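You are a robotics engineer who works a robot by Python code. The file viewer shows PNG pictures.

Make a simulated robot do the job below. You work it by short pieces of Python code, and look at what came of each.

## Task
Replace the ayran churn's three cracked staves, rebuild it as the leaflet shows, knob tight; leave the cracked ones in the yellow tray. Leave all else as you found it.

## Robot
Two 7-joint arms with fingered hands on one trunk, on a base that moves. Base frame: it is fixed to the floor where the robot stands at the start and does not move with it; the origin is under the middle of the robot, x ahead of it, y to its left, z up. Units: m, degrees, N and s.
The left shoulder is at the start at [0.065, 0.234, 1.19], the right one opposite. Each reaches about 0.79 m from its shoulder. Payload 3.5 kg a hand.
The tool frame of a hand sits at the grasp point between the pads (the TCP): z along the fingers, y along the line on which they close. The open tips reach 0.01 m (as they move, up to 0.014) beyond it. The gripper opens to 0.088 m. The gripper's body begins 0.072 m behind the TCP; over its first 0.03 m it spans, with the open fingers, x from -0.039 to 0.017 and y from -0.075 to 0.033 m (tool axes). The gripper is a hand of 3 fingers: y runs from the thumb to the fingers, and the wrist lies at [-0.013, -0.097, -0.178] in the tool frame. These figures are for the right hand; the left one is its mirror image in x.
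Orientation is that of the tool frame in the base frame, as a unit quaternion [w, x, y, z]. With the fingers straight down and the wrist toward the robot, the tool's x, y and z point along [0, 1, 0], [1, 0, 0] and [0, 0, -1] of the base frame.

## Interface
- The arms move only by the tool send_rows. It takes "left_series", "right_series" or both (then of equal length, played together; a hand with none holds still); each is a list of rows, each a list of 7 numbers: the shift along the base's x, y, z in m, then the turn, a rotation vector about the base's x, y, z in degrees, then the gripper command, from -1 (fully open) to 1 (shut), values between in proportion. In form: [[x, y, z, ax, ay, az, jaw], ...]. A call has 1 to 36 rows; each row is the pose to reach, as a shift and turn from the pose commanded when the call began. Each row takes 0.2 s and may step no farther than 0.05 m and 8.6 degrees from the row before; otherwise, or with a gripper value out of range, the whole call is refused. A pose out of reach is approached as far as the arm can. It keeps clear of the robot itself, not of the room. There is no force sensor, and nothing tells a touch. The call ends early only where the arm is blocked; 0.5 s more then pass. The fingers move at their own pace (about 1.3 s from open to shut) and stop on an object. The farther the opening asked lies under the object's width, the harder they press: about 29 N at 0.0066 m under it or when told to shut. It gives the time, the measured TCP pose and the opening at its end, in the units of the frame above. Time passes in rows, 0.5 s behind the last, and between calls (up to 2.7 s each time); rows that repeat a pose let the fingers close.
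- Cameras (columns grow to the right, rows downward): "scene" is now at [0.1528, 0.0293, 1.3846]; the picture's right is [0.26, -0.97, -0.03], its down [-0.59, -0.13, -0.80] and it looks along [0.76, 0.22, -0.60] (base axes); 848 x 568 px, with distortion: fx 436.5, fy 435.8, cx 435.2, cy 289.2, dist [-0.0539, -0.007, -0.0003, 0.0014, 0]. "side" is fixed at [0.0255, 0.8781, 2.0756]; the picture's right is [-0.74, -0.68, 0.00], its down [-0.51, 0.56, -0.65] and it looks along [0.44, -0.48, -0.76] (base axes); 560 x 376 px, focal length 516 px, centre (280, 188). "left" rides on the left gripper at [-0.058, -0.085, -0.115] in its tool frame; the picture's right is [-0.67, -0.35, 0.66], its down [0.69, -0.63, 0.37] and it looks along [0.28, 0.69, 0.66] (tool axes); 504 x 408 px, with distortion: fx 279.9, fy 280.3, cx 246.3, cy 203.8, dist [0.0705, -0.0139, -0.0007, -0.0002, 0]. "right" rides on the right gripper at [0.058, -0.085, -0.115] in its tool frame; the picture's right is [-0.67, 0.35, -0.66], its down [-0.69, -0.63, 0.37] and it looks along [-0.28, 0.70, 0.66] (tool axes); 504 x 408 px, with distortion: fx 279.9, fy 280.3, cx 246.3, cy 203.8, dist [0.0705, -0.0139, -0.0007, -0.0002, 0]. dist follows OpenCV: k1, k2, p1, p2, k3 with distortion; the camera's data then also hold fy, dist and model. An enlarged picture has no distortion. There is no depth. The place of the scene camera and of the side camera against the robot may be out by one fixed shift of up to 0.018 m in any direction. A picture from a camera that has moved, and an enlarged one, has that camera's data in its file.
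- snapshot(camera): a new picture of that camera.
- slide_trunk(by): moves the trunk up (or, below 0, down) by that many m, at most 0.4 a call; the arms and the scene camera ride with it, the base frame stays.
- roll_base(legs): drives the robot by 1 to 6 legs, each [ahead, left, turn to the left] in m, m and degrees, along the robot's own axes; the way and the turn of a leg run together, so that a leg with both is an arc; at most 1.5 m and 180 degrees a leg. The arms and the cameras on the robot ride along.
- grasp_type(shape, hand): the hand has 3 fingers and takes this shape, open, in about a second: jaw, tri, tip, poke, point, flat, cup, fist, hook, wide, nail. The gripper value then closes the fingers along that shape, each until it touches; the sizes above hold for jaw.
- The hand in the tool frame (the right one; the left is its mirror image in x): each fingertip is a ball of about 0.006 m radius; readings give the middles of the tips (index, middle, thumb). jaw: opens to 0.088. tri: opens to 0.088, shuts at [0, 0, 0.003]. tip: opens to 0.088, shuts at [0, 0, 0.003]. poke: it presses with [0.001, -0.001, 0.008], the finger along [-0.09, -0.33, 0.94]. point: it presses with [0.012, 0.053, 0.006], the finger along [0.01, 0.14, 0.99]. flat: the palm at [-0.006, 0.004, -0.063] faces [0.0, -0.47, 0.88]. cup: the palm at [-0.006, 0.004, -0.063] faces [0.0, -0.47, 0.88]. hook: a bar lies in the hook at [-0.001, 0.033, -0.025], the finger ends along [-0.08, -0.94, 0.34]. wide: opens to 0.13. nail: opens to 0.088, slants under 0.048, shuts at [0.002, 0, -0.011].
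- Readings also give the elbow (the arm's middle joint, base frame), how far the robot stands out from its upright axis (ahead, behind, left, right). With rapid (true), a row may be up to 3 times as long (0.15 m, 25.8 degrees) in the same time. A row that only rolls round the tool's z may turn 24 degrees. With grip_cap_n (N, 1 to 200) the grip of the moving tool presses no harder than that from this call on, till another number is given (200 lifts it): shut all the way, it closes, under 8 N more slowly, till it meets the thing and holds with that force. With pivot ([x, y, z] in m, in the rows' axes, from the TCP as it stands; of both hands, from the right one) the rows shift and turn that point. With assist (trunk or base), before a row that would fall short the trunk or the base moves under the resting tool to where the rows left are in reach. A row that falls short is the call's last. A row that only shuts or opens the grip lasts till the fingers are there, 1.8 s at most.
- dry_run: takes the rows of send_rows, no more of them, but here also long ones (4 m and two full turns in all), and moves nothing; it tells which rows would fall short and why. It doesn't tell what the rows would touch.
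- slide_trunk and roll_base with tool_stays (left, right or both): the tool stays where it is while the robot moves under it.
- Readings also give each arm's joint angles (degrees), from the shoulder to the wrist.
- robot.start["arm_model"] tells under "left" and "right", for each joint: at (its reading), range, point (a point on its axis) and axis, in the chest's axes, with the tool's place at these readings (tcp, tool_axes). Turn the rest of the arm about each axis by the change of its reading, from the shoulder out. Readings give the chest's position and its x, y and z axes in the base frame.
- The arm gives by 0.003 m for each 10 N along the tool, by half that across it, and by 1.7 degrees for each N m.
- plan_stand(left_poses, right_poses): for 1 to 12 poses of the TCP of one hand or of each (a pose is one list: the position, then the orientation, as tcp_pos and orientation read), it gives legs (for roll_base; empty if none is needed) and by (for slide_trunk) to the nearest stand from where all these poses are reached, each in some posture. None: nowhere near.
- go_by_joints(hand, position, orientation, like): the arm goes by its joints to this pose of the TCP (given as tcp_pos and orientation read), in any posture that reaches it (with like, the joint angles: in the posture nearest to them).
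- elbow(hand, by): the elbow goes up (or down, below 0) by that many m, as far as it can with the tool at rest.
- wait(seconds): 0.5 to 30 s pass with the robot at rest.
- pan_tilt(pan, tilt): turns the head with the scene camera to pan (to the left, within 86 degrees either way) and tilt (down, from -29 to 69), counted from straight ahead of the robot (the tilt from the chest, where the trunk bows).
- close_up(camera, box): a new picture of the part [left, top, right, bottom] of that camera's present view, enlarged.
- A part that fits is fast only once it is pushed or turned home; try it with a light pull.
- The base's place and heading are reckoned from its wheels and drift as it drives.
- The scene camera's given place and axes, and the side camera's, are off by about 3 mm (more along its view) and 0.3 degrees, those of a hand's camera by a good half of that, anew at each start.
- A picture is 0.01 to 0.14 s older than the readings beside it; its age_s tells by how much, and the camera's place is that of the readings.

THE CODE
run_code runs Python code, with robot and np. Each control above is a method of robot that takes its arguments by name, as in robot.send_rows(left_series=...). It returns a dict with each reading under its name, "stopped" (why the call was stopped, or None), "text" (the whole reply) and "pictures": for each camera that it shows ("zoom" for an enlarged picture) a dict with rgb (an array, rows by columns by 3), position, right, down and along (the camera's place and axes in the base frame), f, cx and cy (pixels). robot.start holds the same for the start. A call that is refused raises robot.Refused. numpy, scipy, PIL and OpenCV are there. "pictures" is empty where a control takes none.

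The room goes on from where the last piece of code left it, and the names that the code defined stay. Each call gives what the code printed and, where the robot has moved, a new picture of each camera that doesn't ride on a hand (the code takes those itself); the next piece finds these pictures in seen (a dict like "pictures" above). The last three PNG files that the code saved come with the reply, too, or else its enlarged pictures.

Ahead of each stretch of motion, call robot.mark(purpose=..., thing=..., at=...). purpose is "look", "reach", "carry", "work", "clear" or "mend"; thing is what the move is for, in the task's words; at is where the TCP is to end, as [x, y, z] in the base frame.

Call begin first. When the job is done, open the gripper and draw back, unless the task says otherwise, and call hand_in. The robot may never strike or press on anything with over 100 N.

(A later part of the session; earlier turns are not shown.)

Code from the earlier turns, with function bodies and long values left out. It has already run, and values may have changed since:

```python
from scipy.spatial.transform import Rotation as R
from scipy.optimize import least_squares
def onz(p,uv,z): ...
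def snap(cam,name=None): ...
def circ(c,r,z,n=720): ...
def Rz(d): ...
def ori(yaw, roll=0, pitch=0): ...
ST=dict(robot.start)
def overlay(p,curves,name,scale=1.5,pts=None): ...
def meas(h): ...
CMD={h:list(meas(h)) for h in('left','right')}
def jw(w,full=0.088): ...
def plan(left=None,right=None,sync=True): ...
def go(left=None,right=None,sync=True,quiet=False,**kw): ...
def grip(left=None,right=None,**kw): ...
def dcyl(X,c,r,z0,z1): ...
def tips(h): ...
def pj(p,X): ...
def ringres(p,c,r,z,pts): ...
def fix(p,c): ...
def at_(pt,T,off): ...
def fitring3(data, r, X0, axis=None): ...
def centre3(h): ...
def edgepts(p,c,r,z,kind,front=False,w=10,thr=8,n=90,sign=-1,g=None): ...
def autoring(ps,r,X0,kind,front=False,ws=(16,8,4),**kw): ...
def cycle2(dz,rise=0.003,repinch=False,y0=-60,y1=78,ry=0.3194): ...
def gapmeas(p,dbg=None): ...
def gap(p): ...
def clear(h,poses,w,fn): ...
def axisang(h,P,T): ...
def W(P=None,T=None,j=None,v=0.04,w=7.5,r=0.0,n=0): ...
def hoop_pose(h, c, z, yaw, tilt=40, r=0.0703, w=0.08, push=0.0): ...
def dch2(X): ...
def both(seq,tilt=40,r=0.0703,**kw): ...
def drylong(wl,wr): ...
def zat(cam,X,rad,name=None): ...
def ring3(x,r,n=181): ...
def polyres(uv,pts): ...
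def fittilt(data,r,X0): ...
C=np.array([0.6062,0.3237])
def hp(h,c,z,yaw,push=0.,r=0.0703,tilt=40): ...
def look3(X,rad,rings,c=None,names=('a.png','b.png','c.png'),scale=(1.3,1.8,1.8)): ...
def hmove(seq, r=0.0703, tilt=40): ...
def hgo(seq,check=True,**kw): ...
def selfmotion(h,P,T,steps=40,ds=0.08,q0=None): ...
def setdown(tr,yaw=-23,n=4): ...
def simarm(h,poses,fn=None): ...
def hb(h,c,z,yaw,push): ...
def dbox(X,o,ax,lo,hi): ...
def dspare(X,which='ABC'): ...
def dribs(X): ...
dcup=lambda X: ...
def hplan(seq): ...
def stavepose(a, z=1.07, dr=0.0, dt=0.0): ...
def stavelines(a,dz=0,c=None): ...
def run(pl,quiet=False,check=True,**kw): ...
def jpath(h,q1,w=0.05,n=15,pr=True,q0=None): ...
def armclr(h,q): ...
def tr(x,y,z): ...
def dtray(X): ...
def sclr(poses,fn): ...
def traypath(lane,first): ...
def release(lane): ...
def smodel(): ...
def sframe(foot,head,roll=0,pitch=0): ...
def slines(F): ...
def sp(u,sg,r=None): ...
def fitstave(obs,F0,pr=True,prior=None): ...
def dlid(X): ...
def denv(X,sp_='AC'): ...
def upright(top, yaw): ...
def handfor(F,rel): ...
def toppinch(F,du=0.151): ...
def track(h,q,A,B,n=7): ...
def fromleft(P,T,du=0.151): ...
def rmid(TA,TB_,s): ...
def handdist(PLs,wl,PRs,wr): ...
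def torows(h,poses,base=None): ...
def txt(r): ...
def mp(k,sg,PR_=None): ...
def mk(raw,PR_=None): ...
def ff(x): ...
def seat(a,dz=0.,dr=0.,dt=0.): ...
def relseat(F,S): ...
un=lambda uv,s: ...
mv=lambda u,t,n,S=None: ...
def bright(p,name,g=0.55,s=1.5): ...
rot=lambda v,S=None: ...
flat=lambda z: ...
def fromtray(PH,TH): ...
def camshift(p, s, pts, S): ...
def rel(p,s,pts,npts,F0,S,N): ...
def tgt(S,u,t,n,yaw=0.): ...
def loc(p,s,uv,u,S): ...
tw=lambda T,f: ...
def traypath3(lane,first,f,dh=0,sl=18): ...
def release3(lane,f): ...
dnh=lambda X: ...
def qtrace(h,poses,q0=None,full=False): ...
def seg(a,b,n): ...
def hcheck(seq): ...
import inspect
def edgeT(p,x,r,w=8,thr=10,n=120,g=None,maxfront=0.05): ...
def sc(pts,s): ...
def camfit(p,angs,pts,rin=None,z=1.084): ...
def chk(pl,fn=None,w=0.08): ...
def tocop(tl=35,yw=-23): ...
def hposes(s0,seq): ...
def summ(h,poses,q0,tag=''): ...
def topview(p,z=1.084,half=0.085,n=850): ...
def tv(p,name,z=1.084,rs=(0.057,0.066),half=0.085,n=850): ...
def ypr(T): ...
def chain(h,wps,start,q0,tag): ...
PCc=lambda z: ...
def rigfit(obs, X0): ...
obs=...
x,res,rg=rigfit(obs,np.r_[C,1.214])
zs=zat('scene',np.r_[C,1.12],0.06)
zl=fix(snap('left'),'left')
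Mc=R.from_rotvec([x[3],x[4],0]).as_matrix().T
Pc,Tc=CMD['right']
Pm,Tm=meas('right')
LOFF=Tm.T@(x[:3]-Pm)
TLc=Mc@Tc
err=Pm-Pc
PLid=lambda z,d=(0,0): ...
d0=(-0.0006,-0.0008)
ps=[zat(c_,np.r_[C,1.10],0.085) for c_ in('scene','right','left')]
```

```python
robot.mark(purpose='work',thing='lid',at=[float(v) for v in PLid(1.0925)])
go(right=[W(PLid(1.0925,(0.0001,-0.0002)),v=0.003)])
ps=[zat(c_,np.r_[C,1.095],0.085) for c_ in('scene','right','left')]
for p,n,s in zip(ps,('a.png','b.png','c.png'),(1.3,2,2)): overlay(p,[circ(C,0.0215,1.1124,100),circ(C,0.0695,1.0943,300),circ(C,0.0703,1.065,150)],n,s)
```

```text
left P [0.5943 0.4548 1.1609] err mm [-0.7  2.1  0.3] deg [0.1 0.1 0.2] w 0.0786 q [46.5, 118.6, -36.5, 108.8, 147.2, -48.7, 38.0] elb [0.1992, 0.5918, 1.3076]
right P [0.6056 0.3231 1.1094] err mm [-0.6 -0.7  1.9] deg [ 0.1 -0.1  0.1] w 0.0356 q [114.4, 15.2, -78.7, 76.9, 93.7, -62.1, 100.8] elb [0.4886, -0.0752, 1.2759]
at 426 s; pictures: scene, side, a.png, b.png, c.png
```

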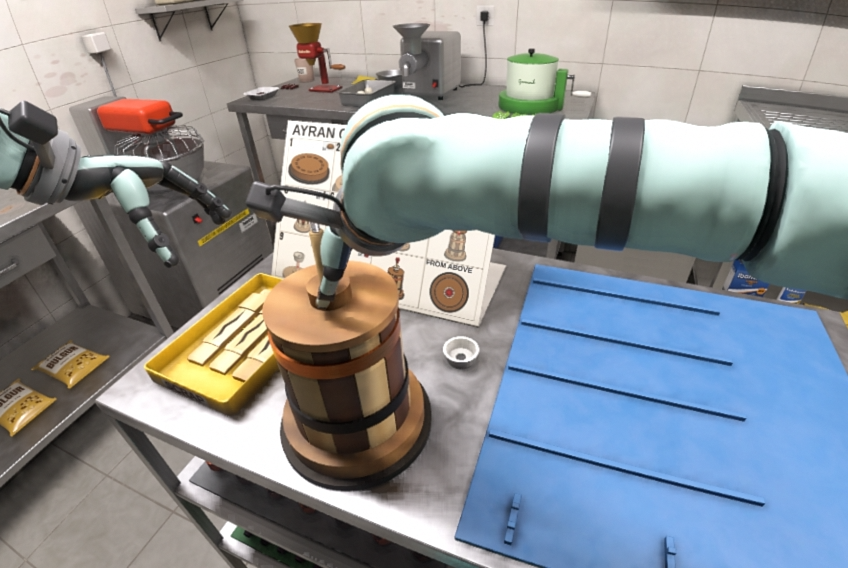

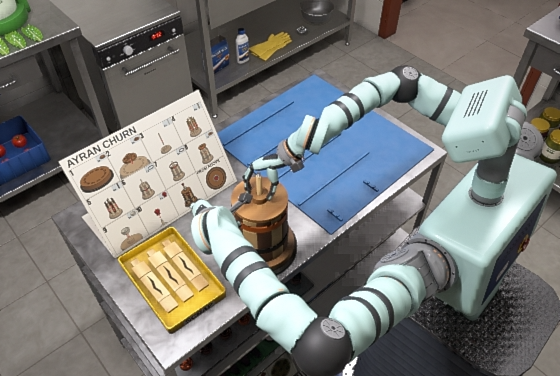

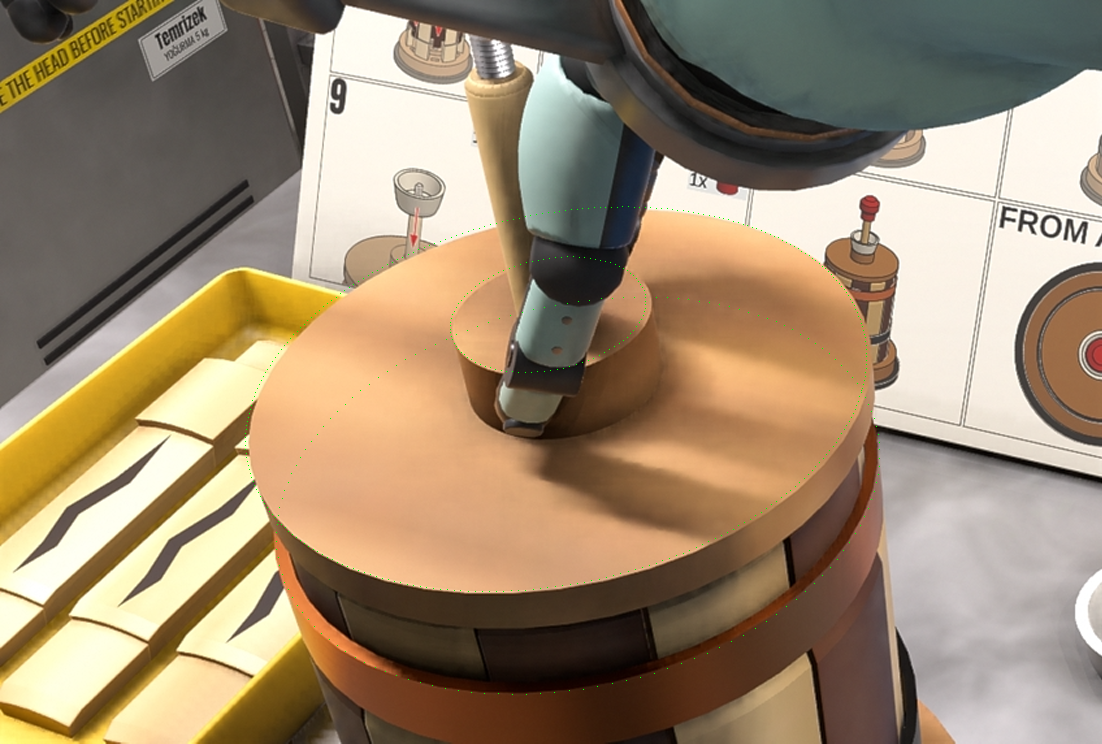

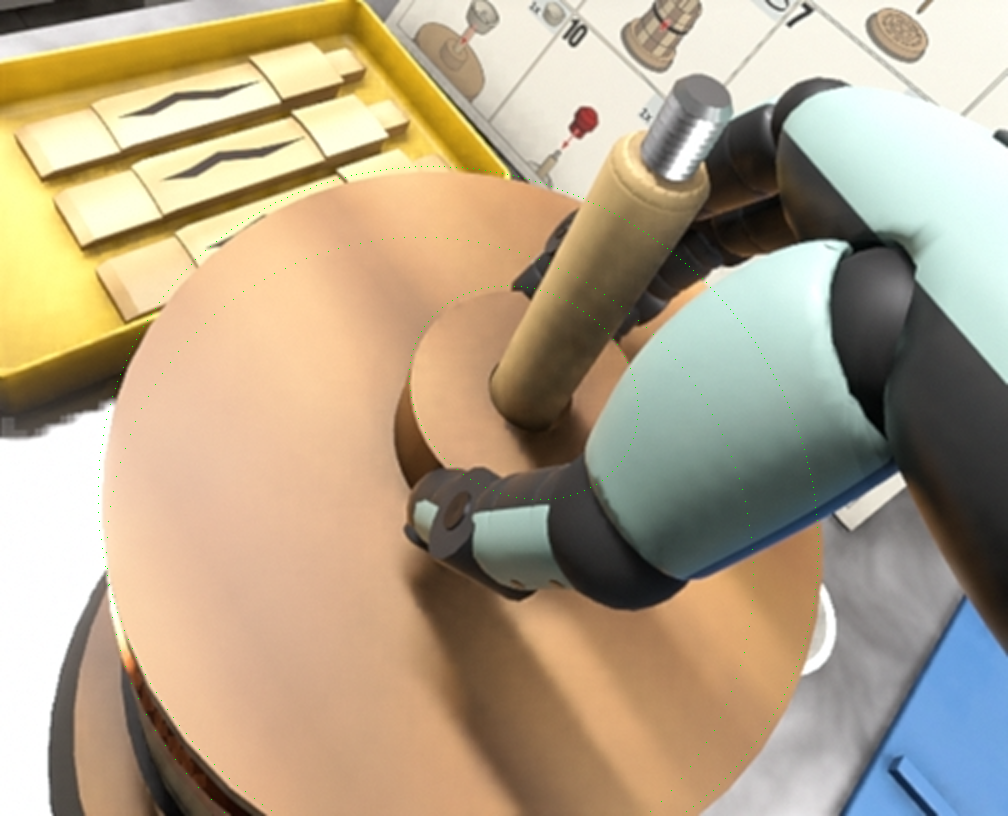

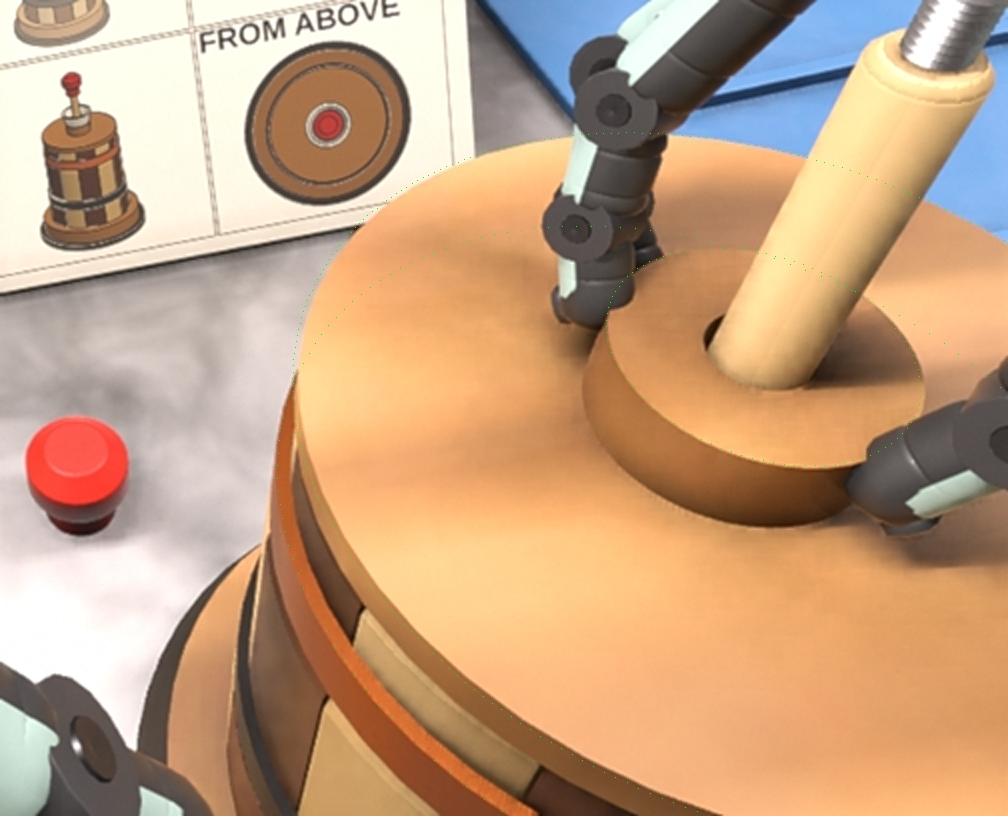

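```python
def dch3(X): return np.minimum.reduce([dch2(X),dcyl(X,C,0.0695,1.0,1.0943),dcyl(X,C,0.0215,1.0,1.1124)])
dall=dch3
CUPC=np.array([0.751,0.2145]); TCg=ori(10,32); OFFC=[-0.001,-0.001,0.003]; PCg=at_(np.r_[CUPC,0.8972],TCg,OFFC); print(PCg)
P0,T0=CMD['right']; v=Rz(20)@np.array([0,-1.,0])
robot.mark(purpose='clear',thing='lid',at=[float(a) for a in P0+v*0.04+[0,0,0.025]])
grip(right=jw(0.068),quiet=True)
Rr=[W(P0+v*0.04+[0,0,0.025],None,r=0.02,v=0.02),W([0.70,0.20,1.11],ori(14,30),r=0.05,v=0.035),W(PCg+[0,0,0.10],TCg,jw(0.074),r=0.03,v=0.035),W(PCg+[0,0,0.035],v=0.025)]
pl=plan(None,Rr); chk(pl,dch3,0.068); print([clear('right',[p],0.068,dch3) for p in pl['right']])
robot.mark(purpose='reach',thing='white cup',at=[float(a) for a in PCg])
run(pl)
ps=[zat(c_,np.r_[CUPC,0.90],0.05) for c_ in('scene','right')]
for p,n,s in zip(ps,('a.png','b.png'),(1,2)): overlay(p,[circ(CUPC,0.0269,0.907,200)],n,s,tips('right'))
print(autoring(ps,0.0269,np.r_[CUPC,0.907],'white'))
zs=zat('scene',np.r_[C,1.10],0.10); overlay(zs,[circ(C,0.0695,1.0943,200)],'c.png',1.3)
```

```text
[0.7521 0.2139 0.9003]
12 ['every row is in reach']
right end [ 88.  18. -81.  59.  79. -39.  81.] [ 0.5  -0.13  1.14] min [ 88.  18. -81.  59.  79. -63.  81.] max [114.  31. -77.  81.  97. -39.  99.] err 0.0001 arm 0.115 hand 0.026
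[0.011, 0.02, 0.024, 0.026, 0.043, 0.058, 0.069, 0.073, 0.07, 0.061, 0.059, 0.059]
left P [0.5957 0.4537 1.1595] err mm [ 0.7  1.  -1.1] deg [0.1 0.1 0.2] w 0.0786 q [46.3, 118.3, -36.9, 108.9, 146.9, -48.1, 37.7] elb [0.2002, 0.5916, 1.3084]
right P [0.7512 0.214  0.934 ] err mm [-0.9  0.1 -1.3] deg [-0.1 -0.1  0.2] w 0.0748 q [87.3, 18.0, -80.3, 59.8, 77.7, -39.1, 81.2] elb [0.5036, -0.1328, 1.1363]
(array([0.7512, 0.2144, 0.9018]), [81, 37], 0.1)
at 431 s; pictures: scene, side, a.png, b.png, c.png
```

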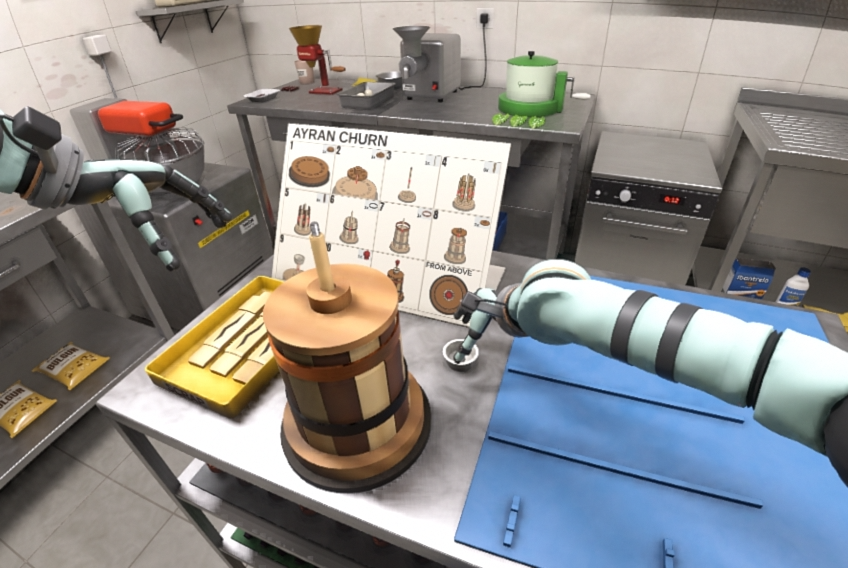

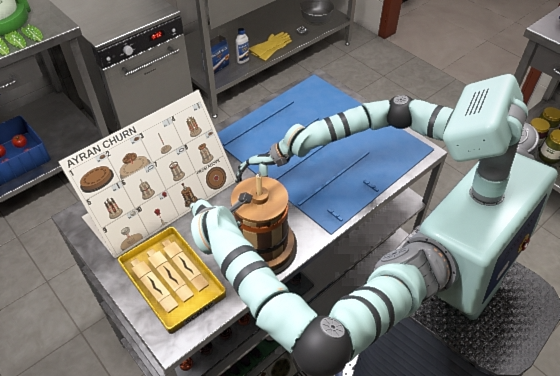

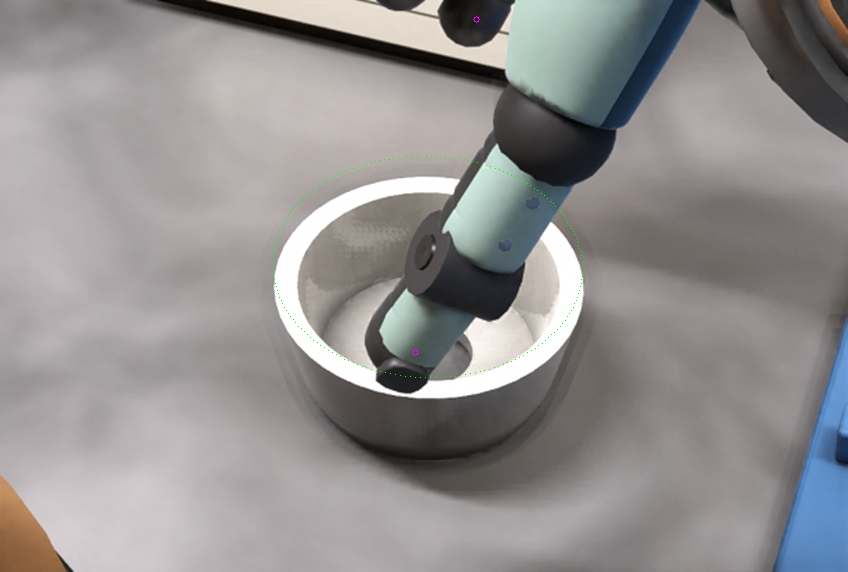

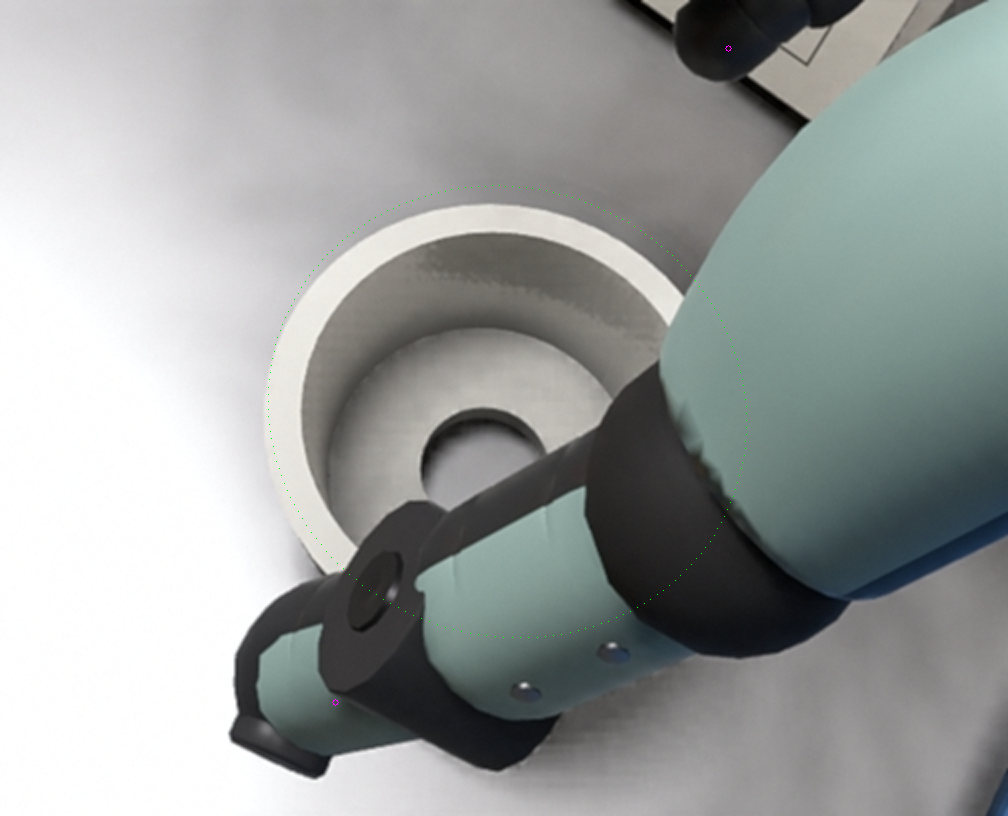

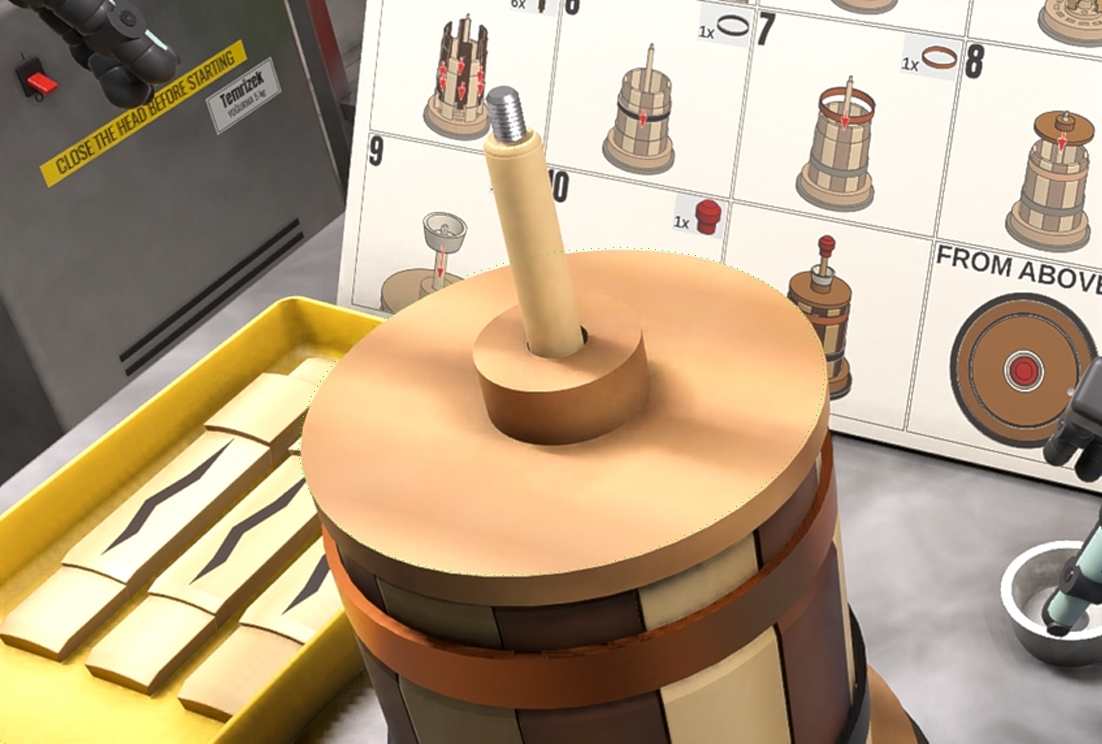

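```python
Xc=np.array([0.7512,0.2144,0.9018])
for p,nm in zip(ps,('scene','right')):
    pts=edgepts(p,Xc[:2],0.0269,Xc[2],'white',False,4); print(nm,len(pts),fitring3([(p,pts)],0.0269,Xc)[0])
    for z_ in(0.902,0.9063):
        s=least_squares(lambda c:ringres(p,c[:2],c[2],z_,pts),np.r_[Xc[:2],0.0269],loss='soft_l1',x_scale=.001); print('  z',z_,s.x)
zr=fix(snap('right'),'right'); overlay(zr,[circ(Xc[:2],0.0269,Xc[2],100),circ(C,0.09,0.919,300),circ(C,0.074,0.978,300)],'b.png',2,tips('right'))
zd=zat('side',np.r_[CUPC,0.90],0.06); overlay(zd,[circ(Xc[:2],0.0269,Xc[2],100),circ(CUPC,0.0269,0.907,40)],'c.png',1.5,tips('right'))
zs=zat('scene',np.r_[CUPC,0.89],0.05); overlay(zs,[circ(Xc[:2],0.0269,Xc[2],100),circ(Xc[:2],0.0215,Xc[2]-0.0219,100),circ(Xc[:2],0.0215,Xc[2]-0.018,100)],'a.png',1.3,tips('right'))
print(ST['chest position'],ST['chest axes'])
```

```text
scene 81 [0.7503 0.2141 0.9027]
  z 0.902 [0.7509 0.2142 0.0269]
  z 0.9063 [0.7468 0.2134 0.0267]
right 37 [0.7509 0.2148 0.9028]
  z 0.902 [0.7512 0.2149 0.027 ]
  z 0.9063 [0.7491 0.2142 0.0263]
[0.1463, 0.0834, 1.1753] [[0.9935, -0.001, -0.1137], [0.0008, 1.0, -0.0017], [0.1137, 0.0016, 0.9935]]
at 431 s; pictures: b.png, c.png, a.png
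```

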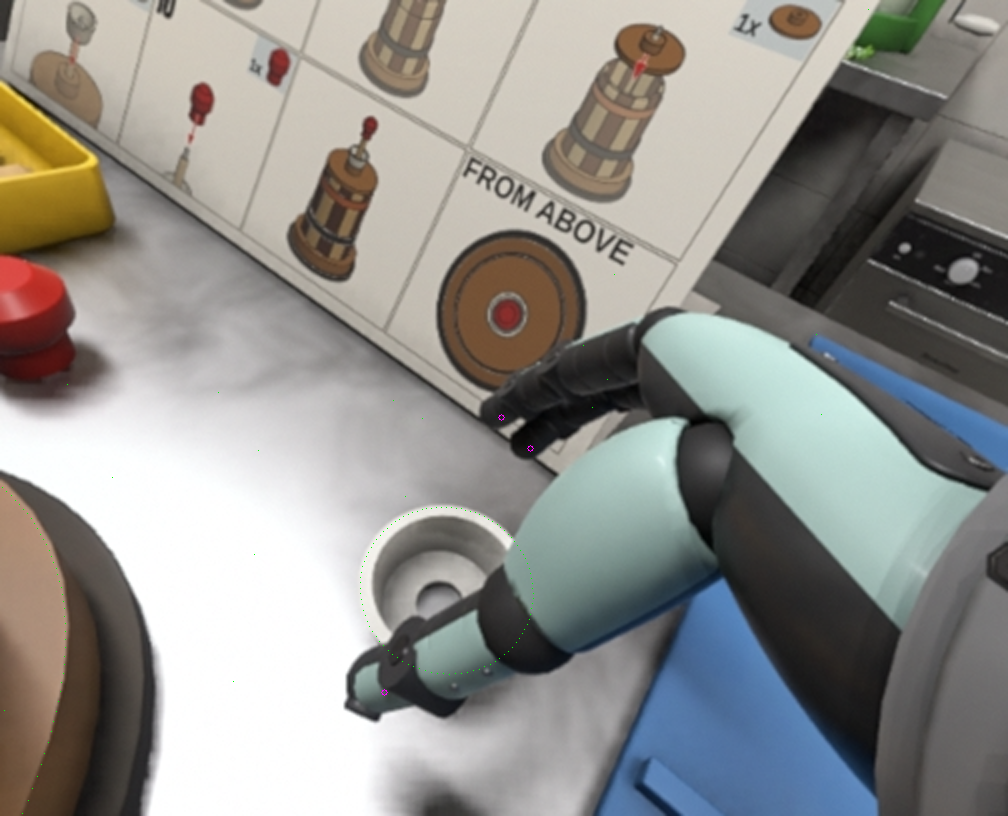

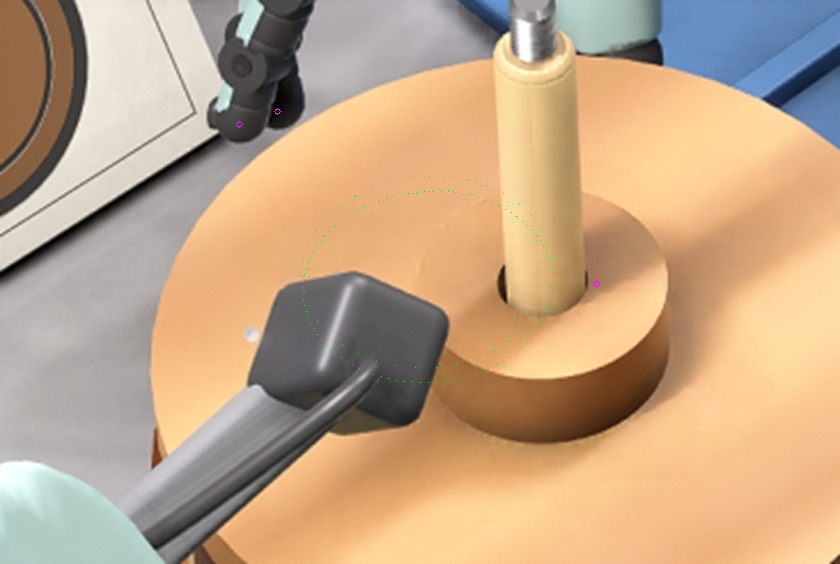

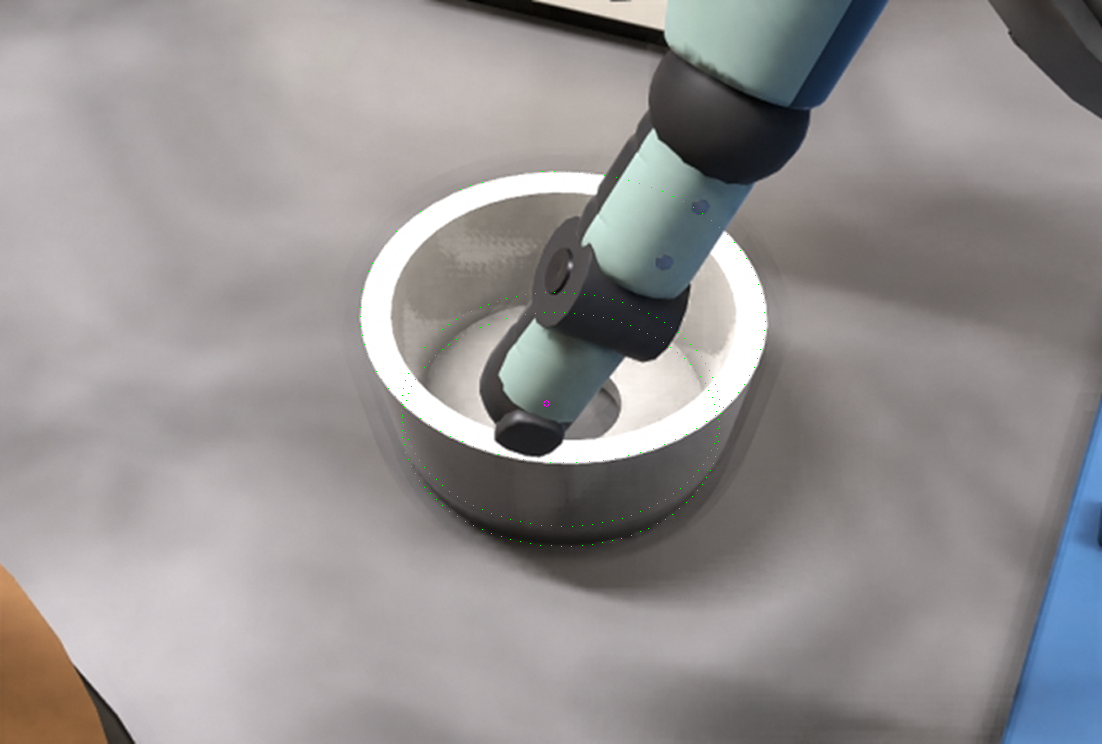

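```python
CUPC=np.array([0.7508,0.2145]); PCg=at_(np.r_[CUPC,0.8952],TCg,OFFC)
go(right=[W(PCg+[0.0003,0,0.0005],TCg,v=0.01)],quiet=True)
grip(right=1,grip_cap_n=8); print(tips('right'), centre3('right'))
robot.mark(purpose='carry',thing='white cup',at=[float(v) for v in at_(np.r_[C,1.126],ori(22,32),OFFC)])
go(right=[W(CMD['right'][0]+[0,0,0.016],v=0.008),W(CMD['right'][0]+[-0.002,0,0.045],v=0.015)])
print(tips('right'),centre3('right'))
Xc=np.r_[CUPC+[-0.002,0],0.9477]
ps=[zat(c_,Xc-[0,0,0.008],0.05) for c_ in('scene','right')]
for p,n,s in zip(ps,('a.png','b.png'),(1,2)): overlay(p,[circ(Xc[:2],0.0269,Xc[2],200)],n,s,tips('right'))
```

```text
left P [0.5957 0.4538 1.1594] err mm [ 0.7  1.1 -1.2] deg [0.1 0.1 0.2] w 0.0786 q [46.4, 118.5, -36.8, 108.8, 147.1, -48.3, 37.7] elb [0.1992, 0.5901, 1.3089]
right P [0.7511 0.2143 0.8988] err mm [-1.1  0.4  0. ] deg [-0.1 -0.1  0.2] w 0.0462 q [85.1, 15.6, -82.8, 55.8, 76.1, -34.5, 79.3] elb [0.4991, -0.1261, 1.1232]
[[0.777  0.225  0.8983]
 [0.7777 0.2127 0.8911]
 [0.7186 0.2101 0.8962]] (array([ 0.0008, -0.0025]), np.float64(0.030189386023710053))
left P [0.5957 0.4537 1.1594] err mm [ 0.7  1.  -1.2] deg [0.1 0.1 0.2] w 0.0786 q [46.4, 118.5, -36.8, 108.8, 147.1, -48.3, 37.7] elb [0.1992, 0.5901, 1.3089]
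right P [0.7497 0.2124 0.9447] err mm [-0.5 -1.5  0.9] deg [-0.1 -0.1  0.2] w 0.0438 q [88.7, 19.3, -80.9, 61.8, 78.2, -39.8, 82.9] elb [0.5033, -0.1381, 1.1434]
[[0.7752 0.2229 0.9451]
 [0.7764 0.2102 0.9363]
 [0.7183 0.2083 0.9419]] (array([-0.0008, -0.0021]), np.float64(0.029546248855499647))
at 435 s; pictures: scene, side, a.png, b.png
```

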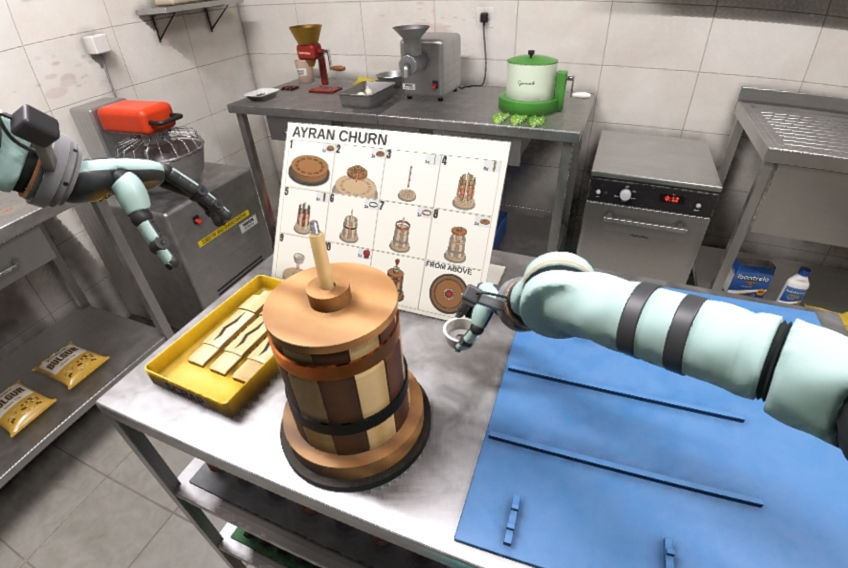

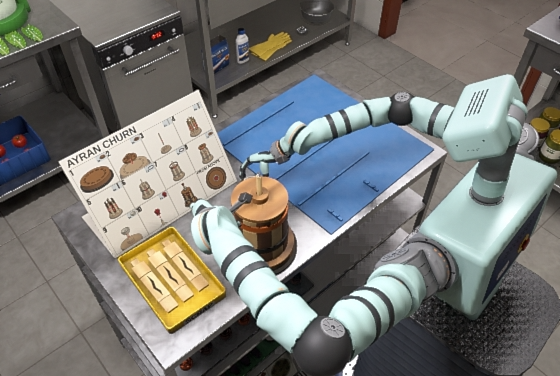

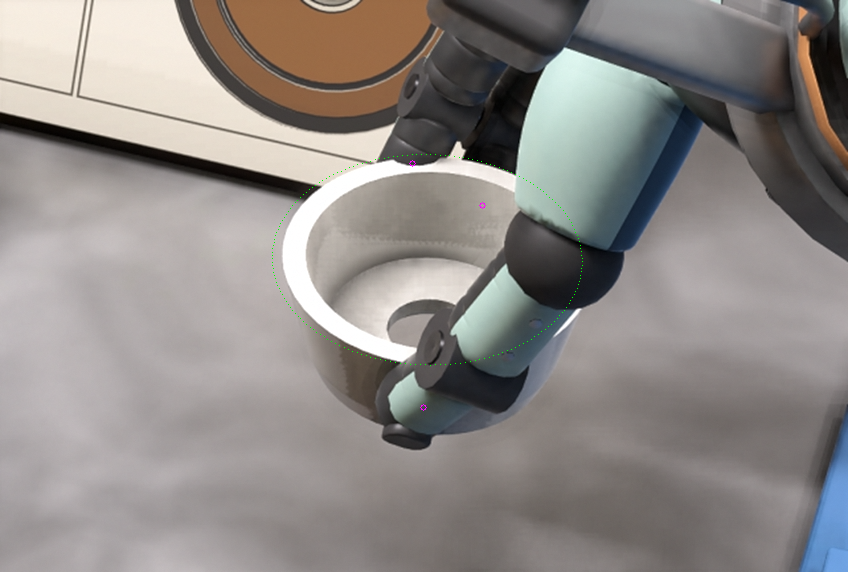

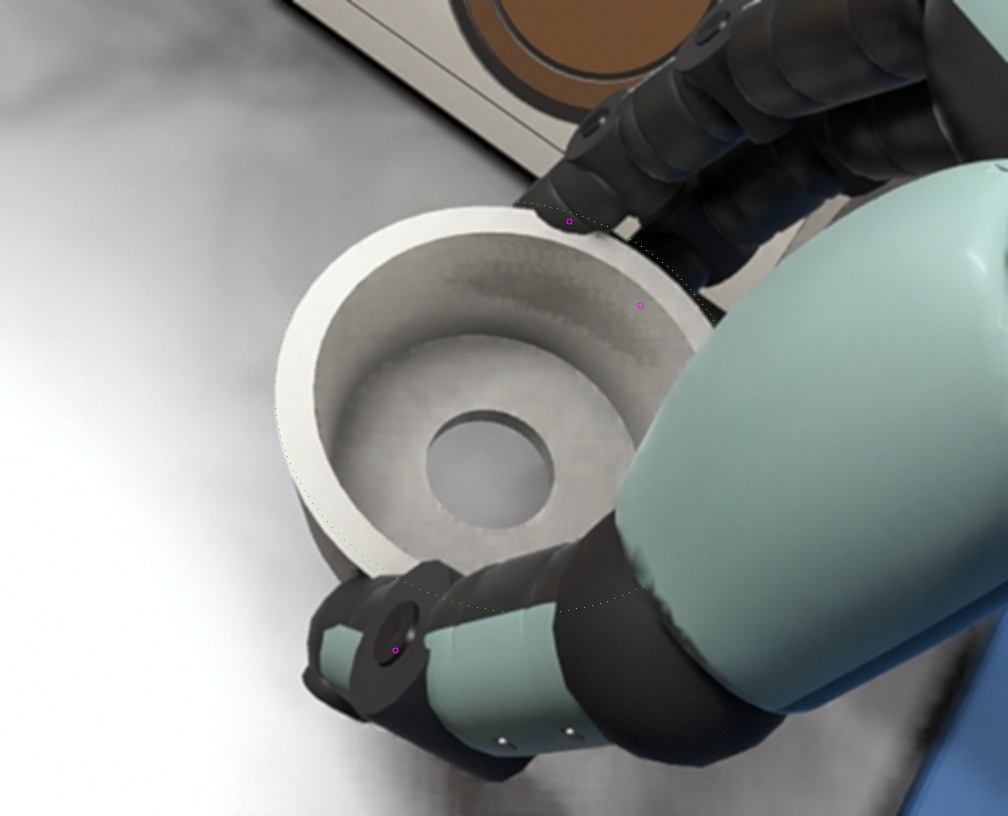

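```python
Pm,Tm=meas('right'); COFF=Tm.T@(np.array([0.7486,0.2127,0.9477])-Pm); print(COFF)
TCc=ori(22,30); PCup=lambda z,d=(0,0):at_(np.r_[C+np.array(d),z],TCc,COFF)
Rr=[W([0.715,0.21,1.13],ori(15,31),r=0.06,v=0.035),W(PCup(1.236)+[0.045,-0.06,0],ori(20,30),r=0.04,v=0.03),W(PCup(1.234,(-0.0005,-0.0005)),TCc,r=0.008,v=0.02),W(PCup(1.214,(-0.0005,-0.0005)),v=0.008)]
pl=plan(None,Rr); chk(pl,dch3,0.05)
print([round(float(dch3(np.r_[circ((P+T@COFF)[:2],0.027,(P+T@COFF)[2],60),circ((P+T@COFF)[:2],0.022,(P+T@COFF)[2]-0.022,60),circ((P+T@COFF)[:2],0.008,(P+T@COFF)[2]-0.022,20)]).min()),3) for P,T,j in pl['right']])
run(pl)
ps=[zat(c_,np.r_[C,1.198],0.04) for c_ in('scene','right','left')]
for p,n,s in zip(ps,('a.png','b.png','c.png'),(1.3,2,2)): overlay(p,[circ(C,0.0269,1.214,100),circ(C,0.004,1.185,30)],n,s)
```

```text
[ 0.002  -0.001  -0.0023]
17 ['every row is in reach']
right end [120.  17. -71.  69. 108. -66.  91.] [ 0.48 -0.08  1.31] min [ 91.  17. -80.  65.  82. -69.  83.] max [121.  29. -69.  73. 111. -43.  91.] err 0.0001 arm 0.127 hand 0.024
[0.074, 0.074, 0.07, 0.067, 0.062, 0.058, 0.061, 0.071, 0.068, 0.053, 0.04, 0.03, 0.026, 0.025, 0.02, 0.013, 0.005]
left P [0.5956 0.454  1.1593] err mm [ 0.6  1.3 -1.3] deg [0.1 0.1 0.2] w 0.0786 q [46.1, 118.1, -36.8, 108.9, 146.5, -48.1, 37.9] elb [0.2014, 0.5934, 1.3089]
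right P [0.6057 0.3235 1.211 ] err mm [-1.2  0.5 -0. ] deg [-0.4 -0.   0.1] w 0.0432 q [119.5, 17.6, -71.0, 69.7, 107.7, -66.2, 91.0] elb [0.472, -0.0793, 1.3126]
at 439 s; pictures: scene, side, a.png, b.png, c.png
```

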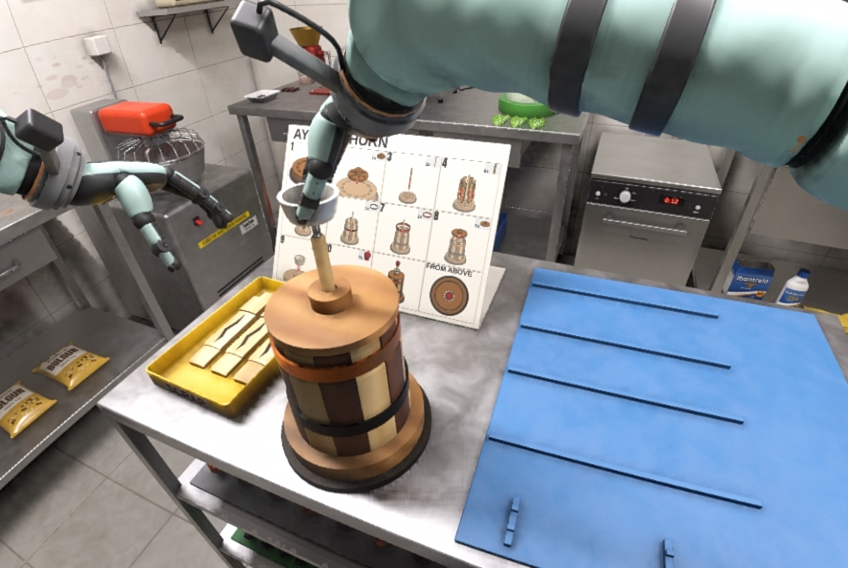

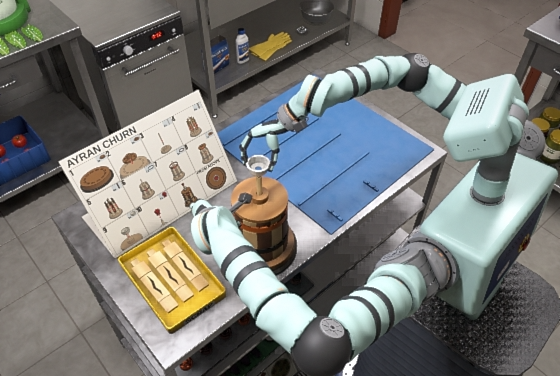

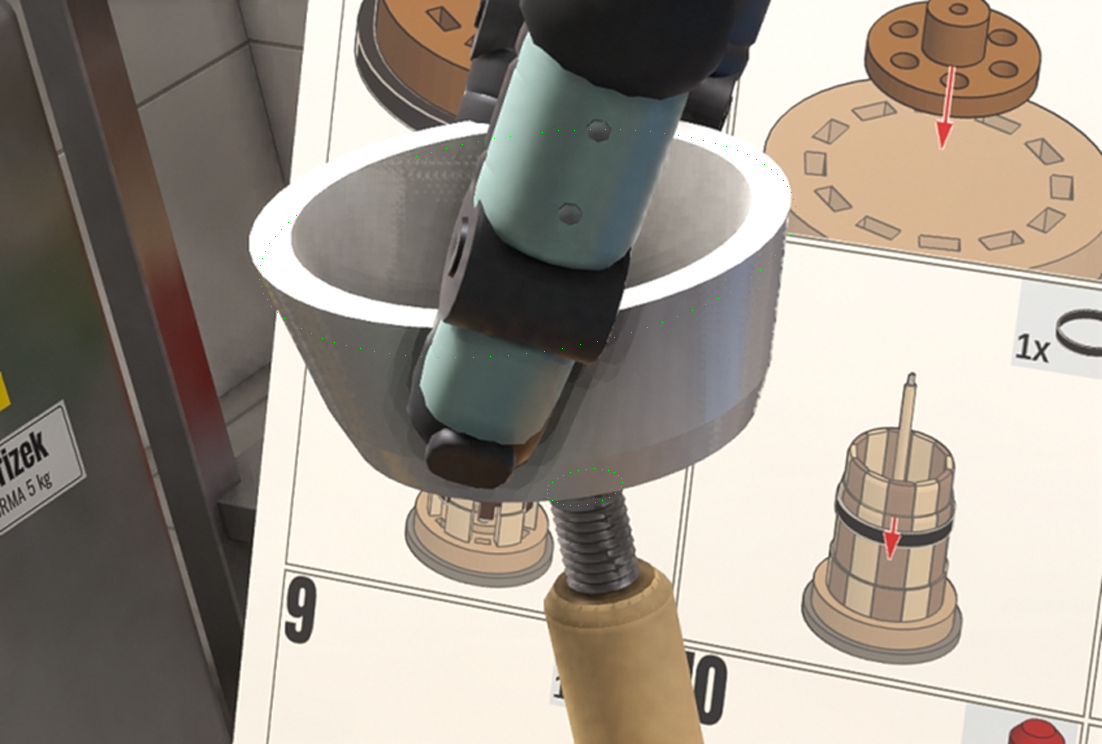

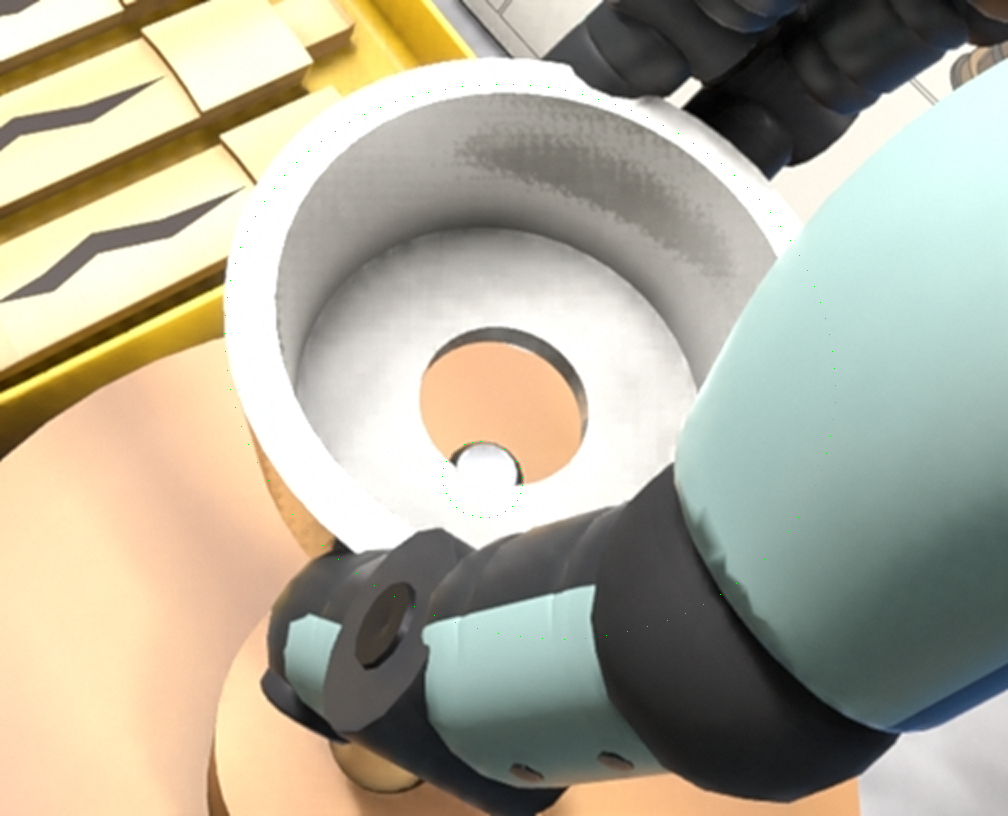

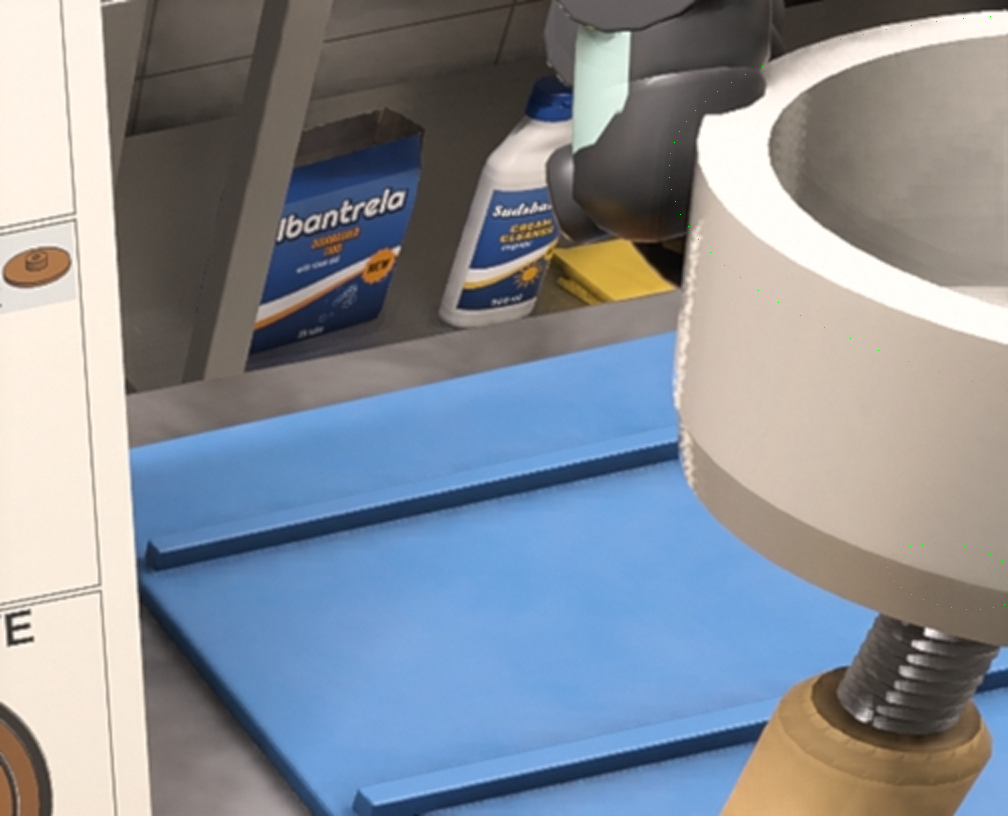

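```python
obs=[(ps[0],0.0269,0,sc([(249,243),(280,188),(350,152),(440,126),(720,132),(770,158),(791,195),(760,247),(700,282),(640,306),(400,326),(320,313),(270,283)],1.3)),
     (ps[1],0.0269,0,sc([(224,310),(240,215),(290,142),(360,90),(440,63),(520,59),(770,182),(800,222),(245,415),(290,490),(340,543)],2)),
     (ps[2],0.0269,0,sc([(697,160),(740,230),(820,277),(900,312),(1000,343),(800,63),(900,27),(1000,10)],2))]
x,res,rg=rigfit(obs,np.r_[C,1.216]); n=R.from_rotvec([x[3],x[4],0]).apply([0,0,1.]); print(res)
print(np.round((x[:2]-C)*1000,1),round(x[2],4),np.degrees(x[3:]).round(1),'mouth',np.round((x[:3]-0.0219*n-np.r_[C,1.185])*1000,1))
hole=sc([(420,400),(440,350),(495,326),(560,350),(588,410),(565,468)],2)
s=least_squares(lambda c:ringres(ps[1],c[:2],c[2],x[2]-0.0195,hole),np.r_[C,0.008],x_scale=.001); print('hole',(s.x[:2]-C)*1000,s.x[2])
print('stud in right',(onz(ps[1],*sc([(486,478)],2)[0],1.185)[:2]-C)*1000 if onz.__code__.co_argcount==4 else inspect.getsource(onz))
for p,nm,s_ in zip(ps,('a.png','b.png','c.png'),(1.3,2,2)): overlay(p,[rg(x,0.0269,0),rg(x,0.0215,-0.0219),rg(x,0.0085,-0.0219),circ(C,0.007,1.171,60)],nm,s_)
```

```text
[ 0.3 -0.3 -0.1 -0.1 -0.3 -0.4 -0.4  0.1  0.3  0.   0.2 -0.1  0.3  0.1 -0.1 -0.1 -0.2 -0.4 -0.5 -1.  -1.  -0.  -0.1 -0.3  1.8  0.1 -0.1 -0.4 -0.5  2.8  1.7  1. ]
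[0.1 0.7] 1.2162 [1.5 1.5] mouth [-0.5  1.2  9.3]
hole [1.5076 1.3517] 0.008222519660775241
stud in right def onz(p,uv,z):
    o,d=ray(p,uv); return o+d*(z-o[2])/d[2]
at 439 s; pictures: a.png, b.png, c.png
```

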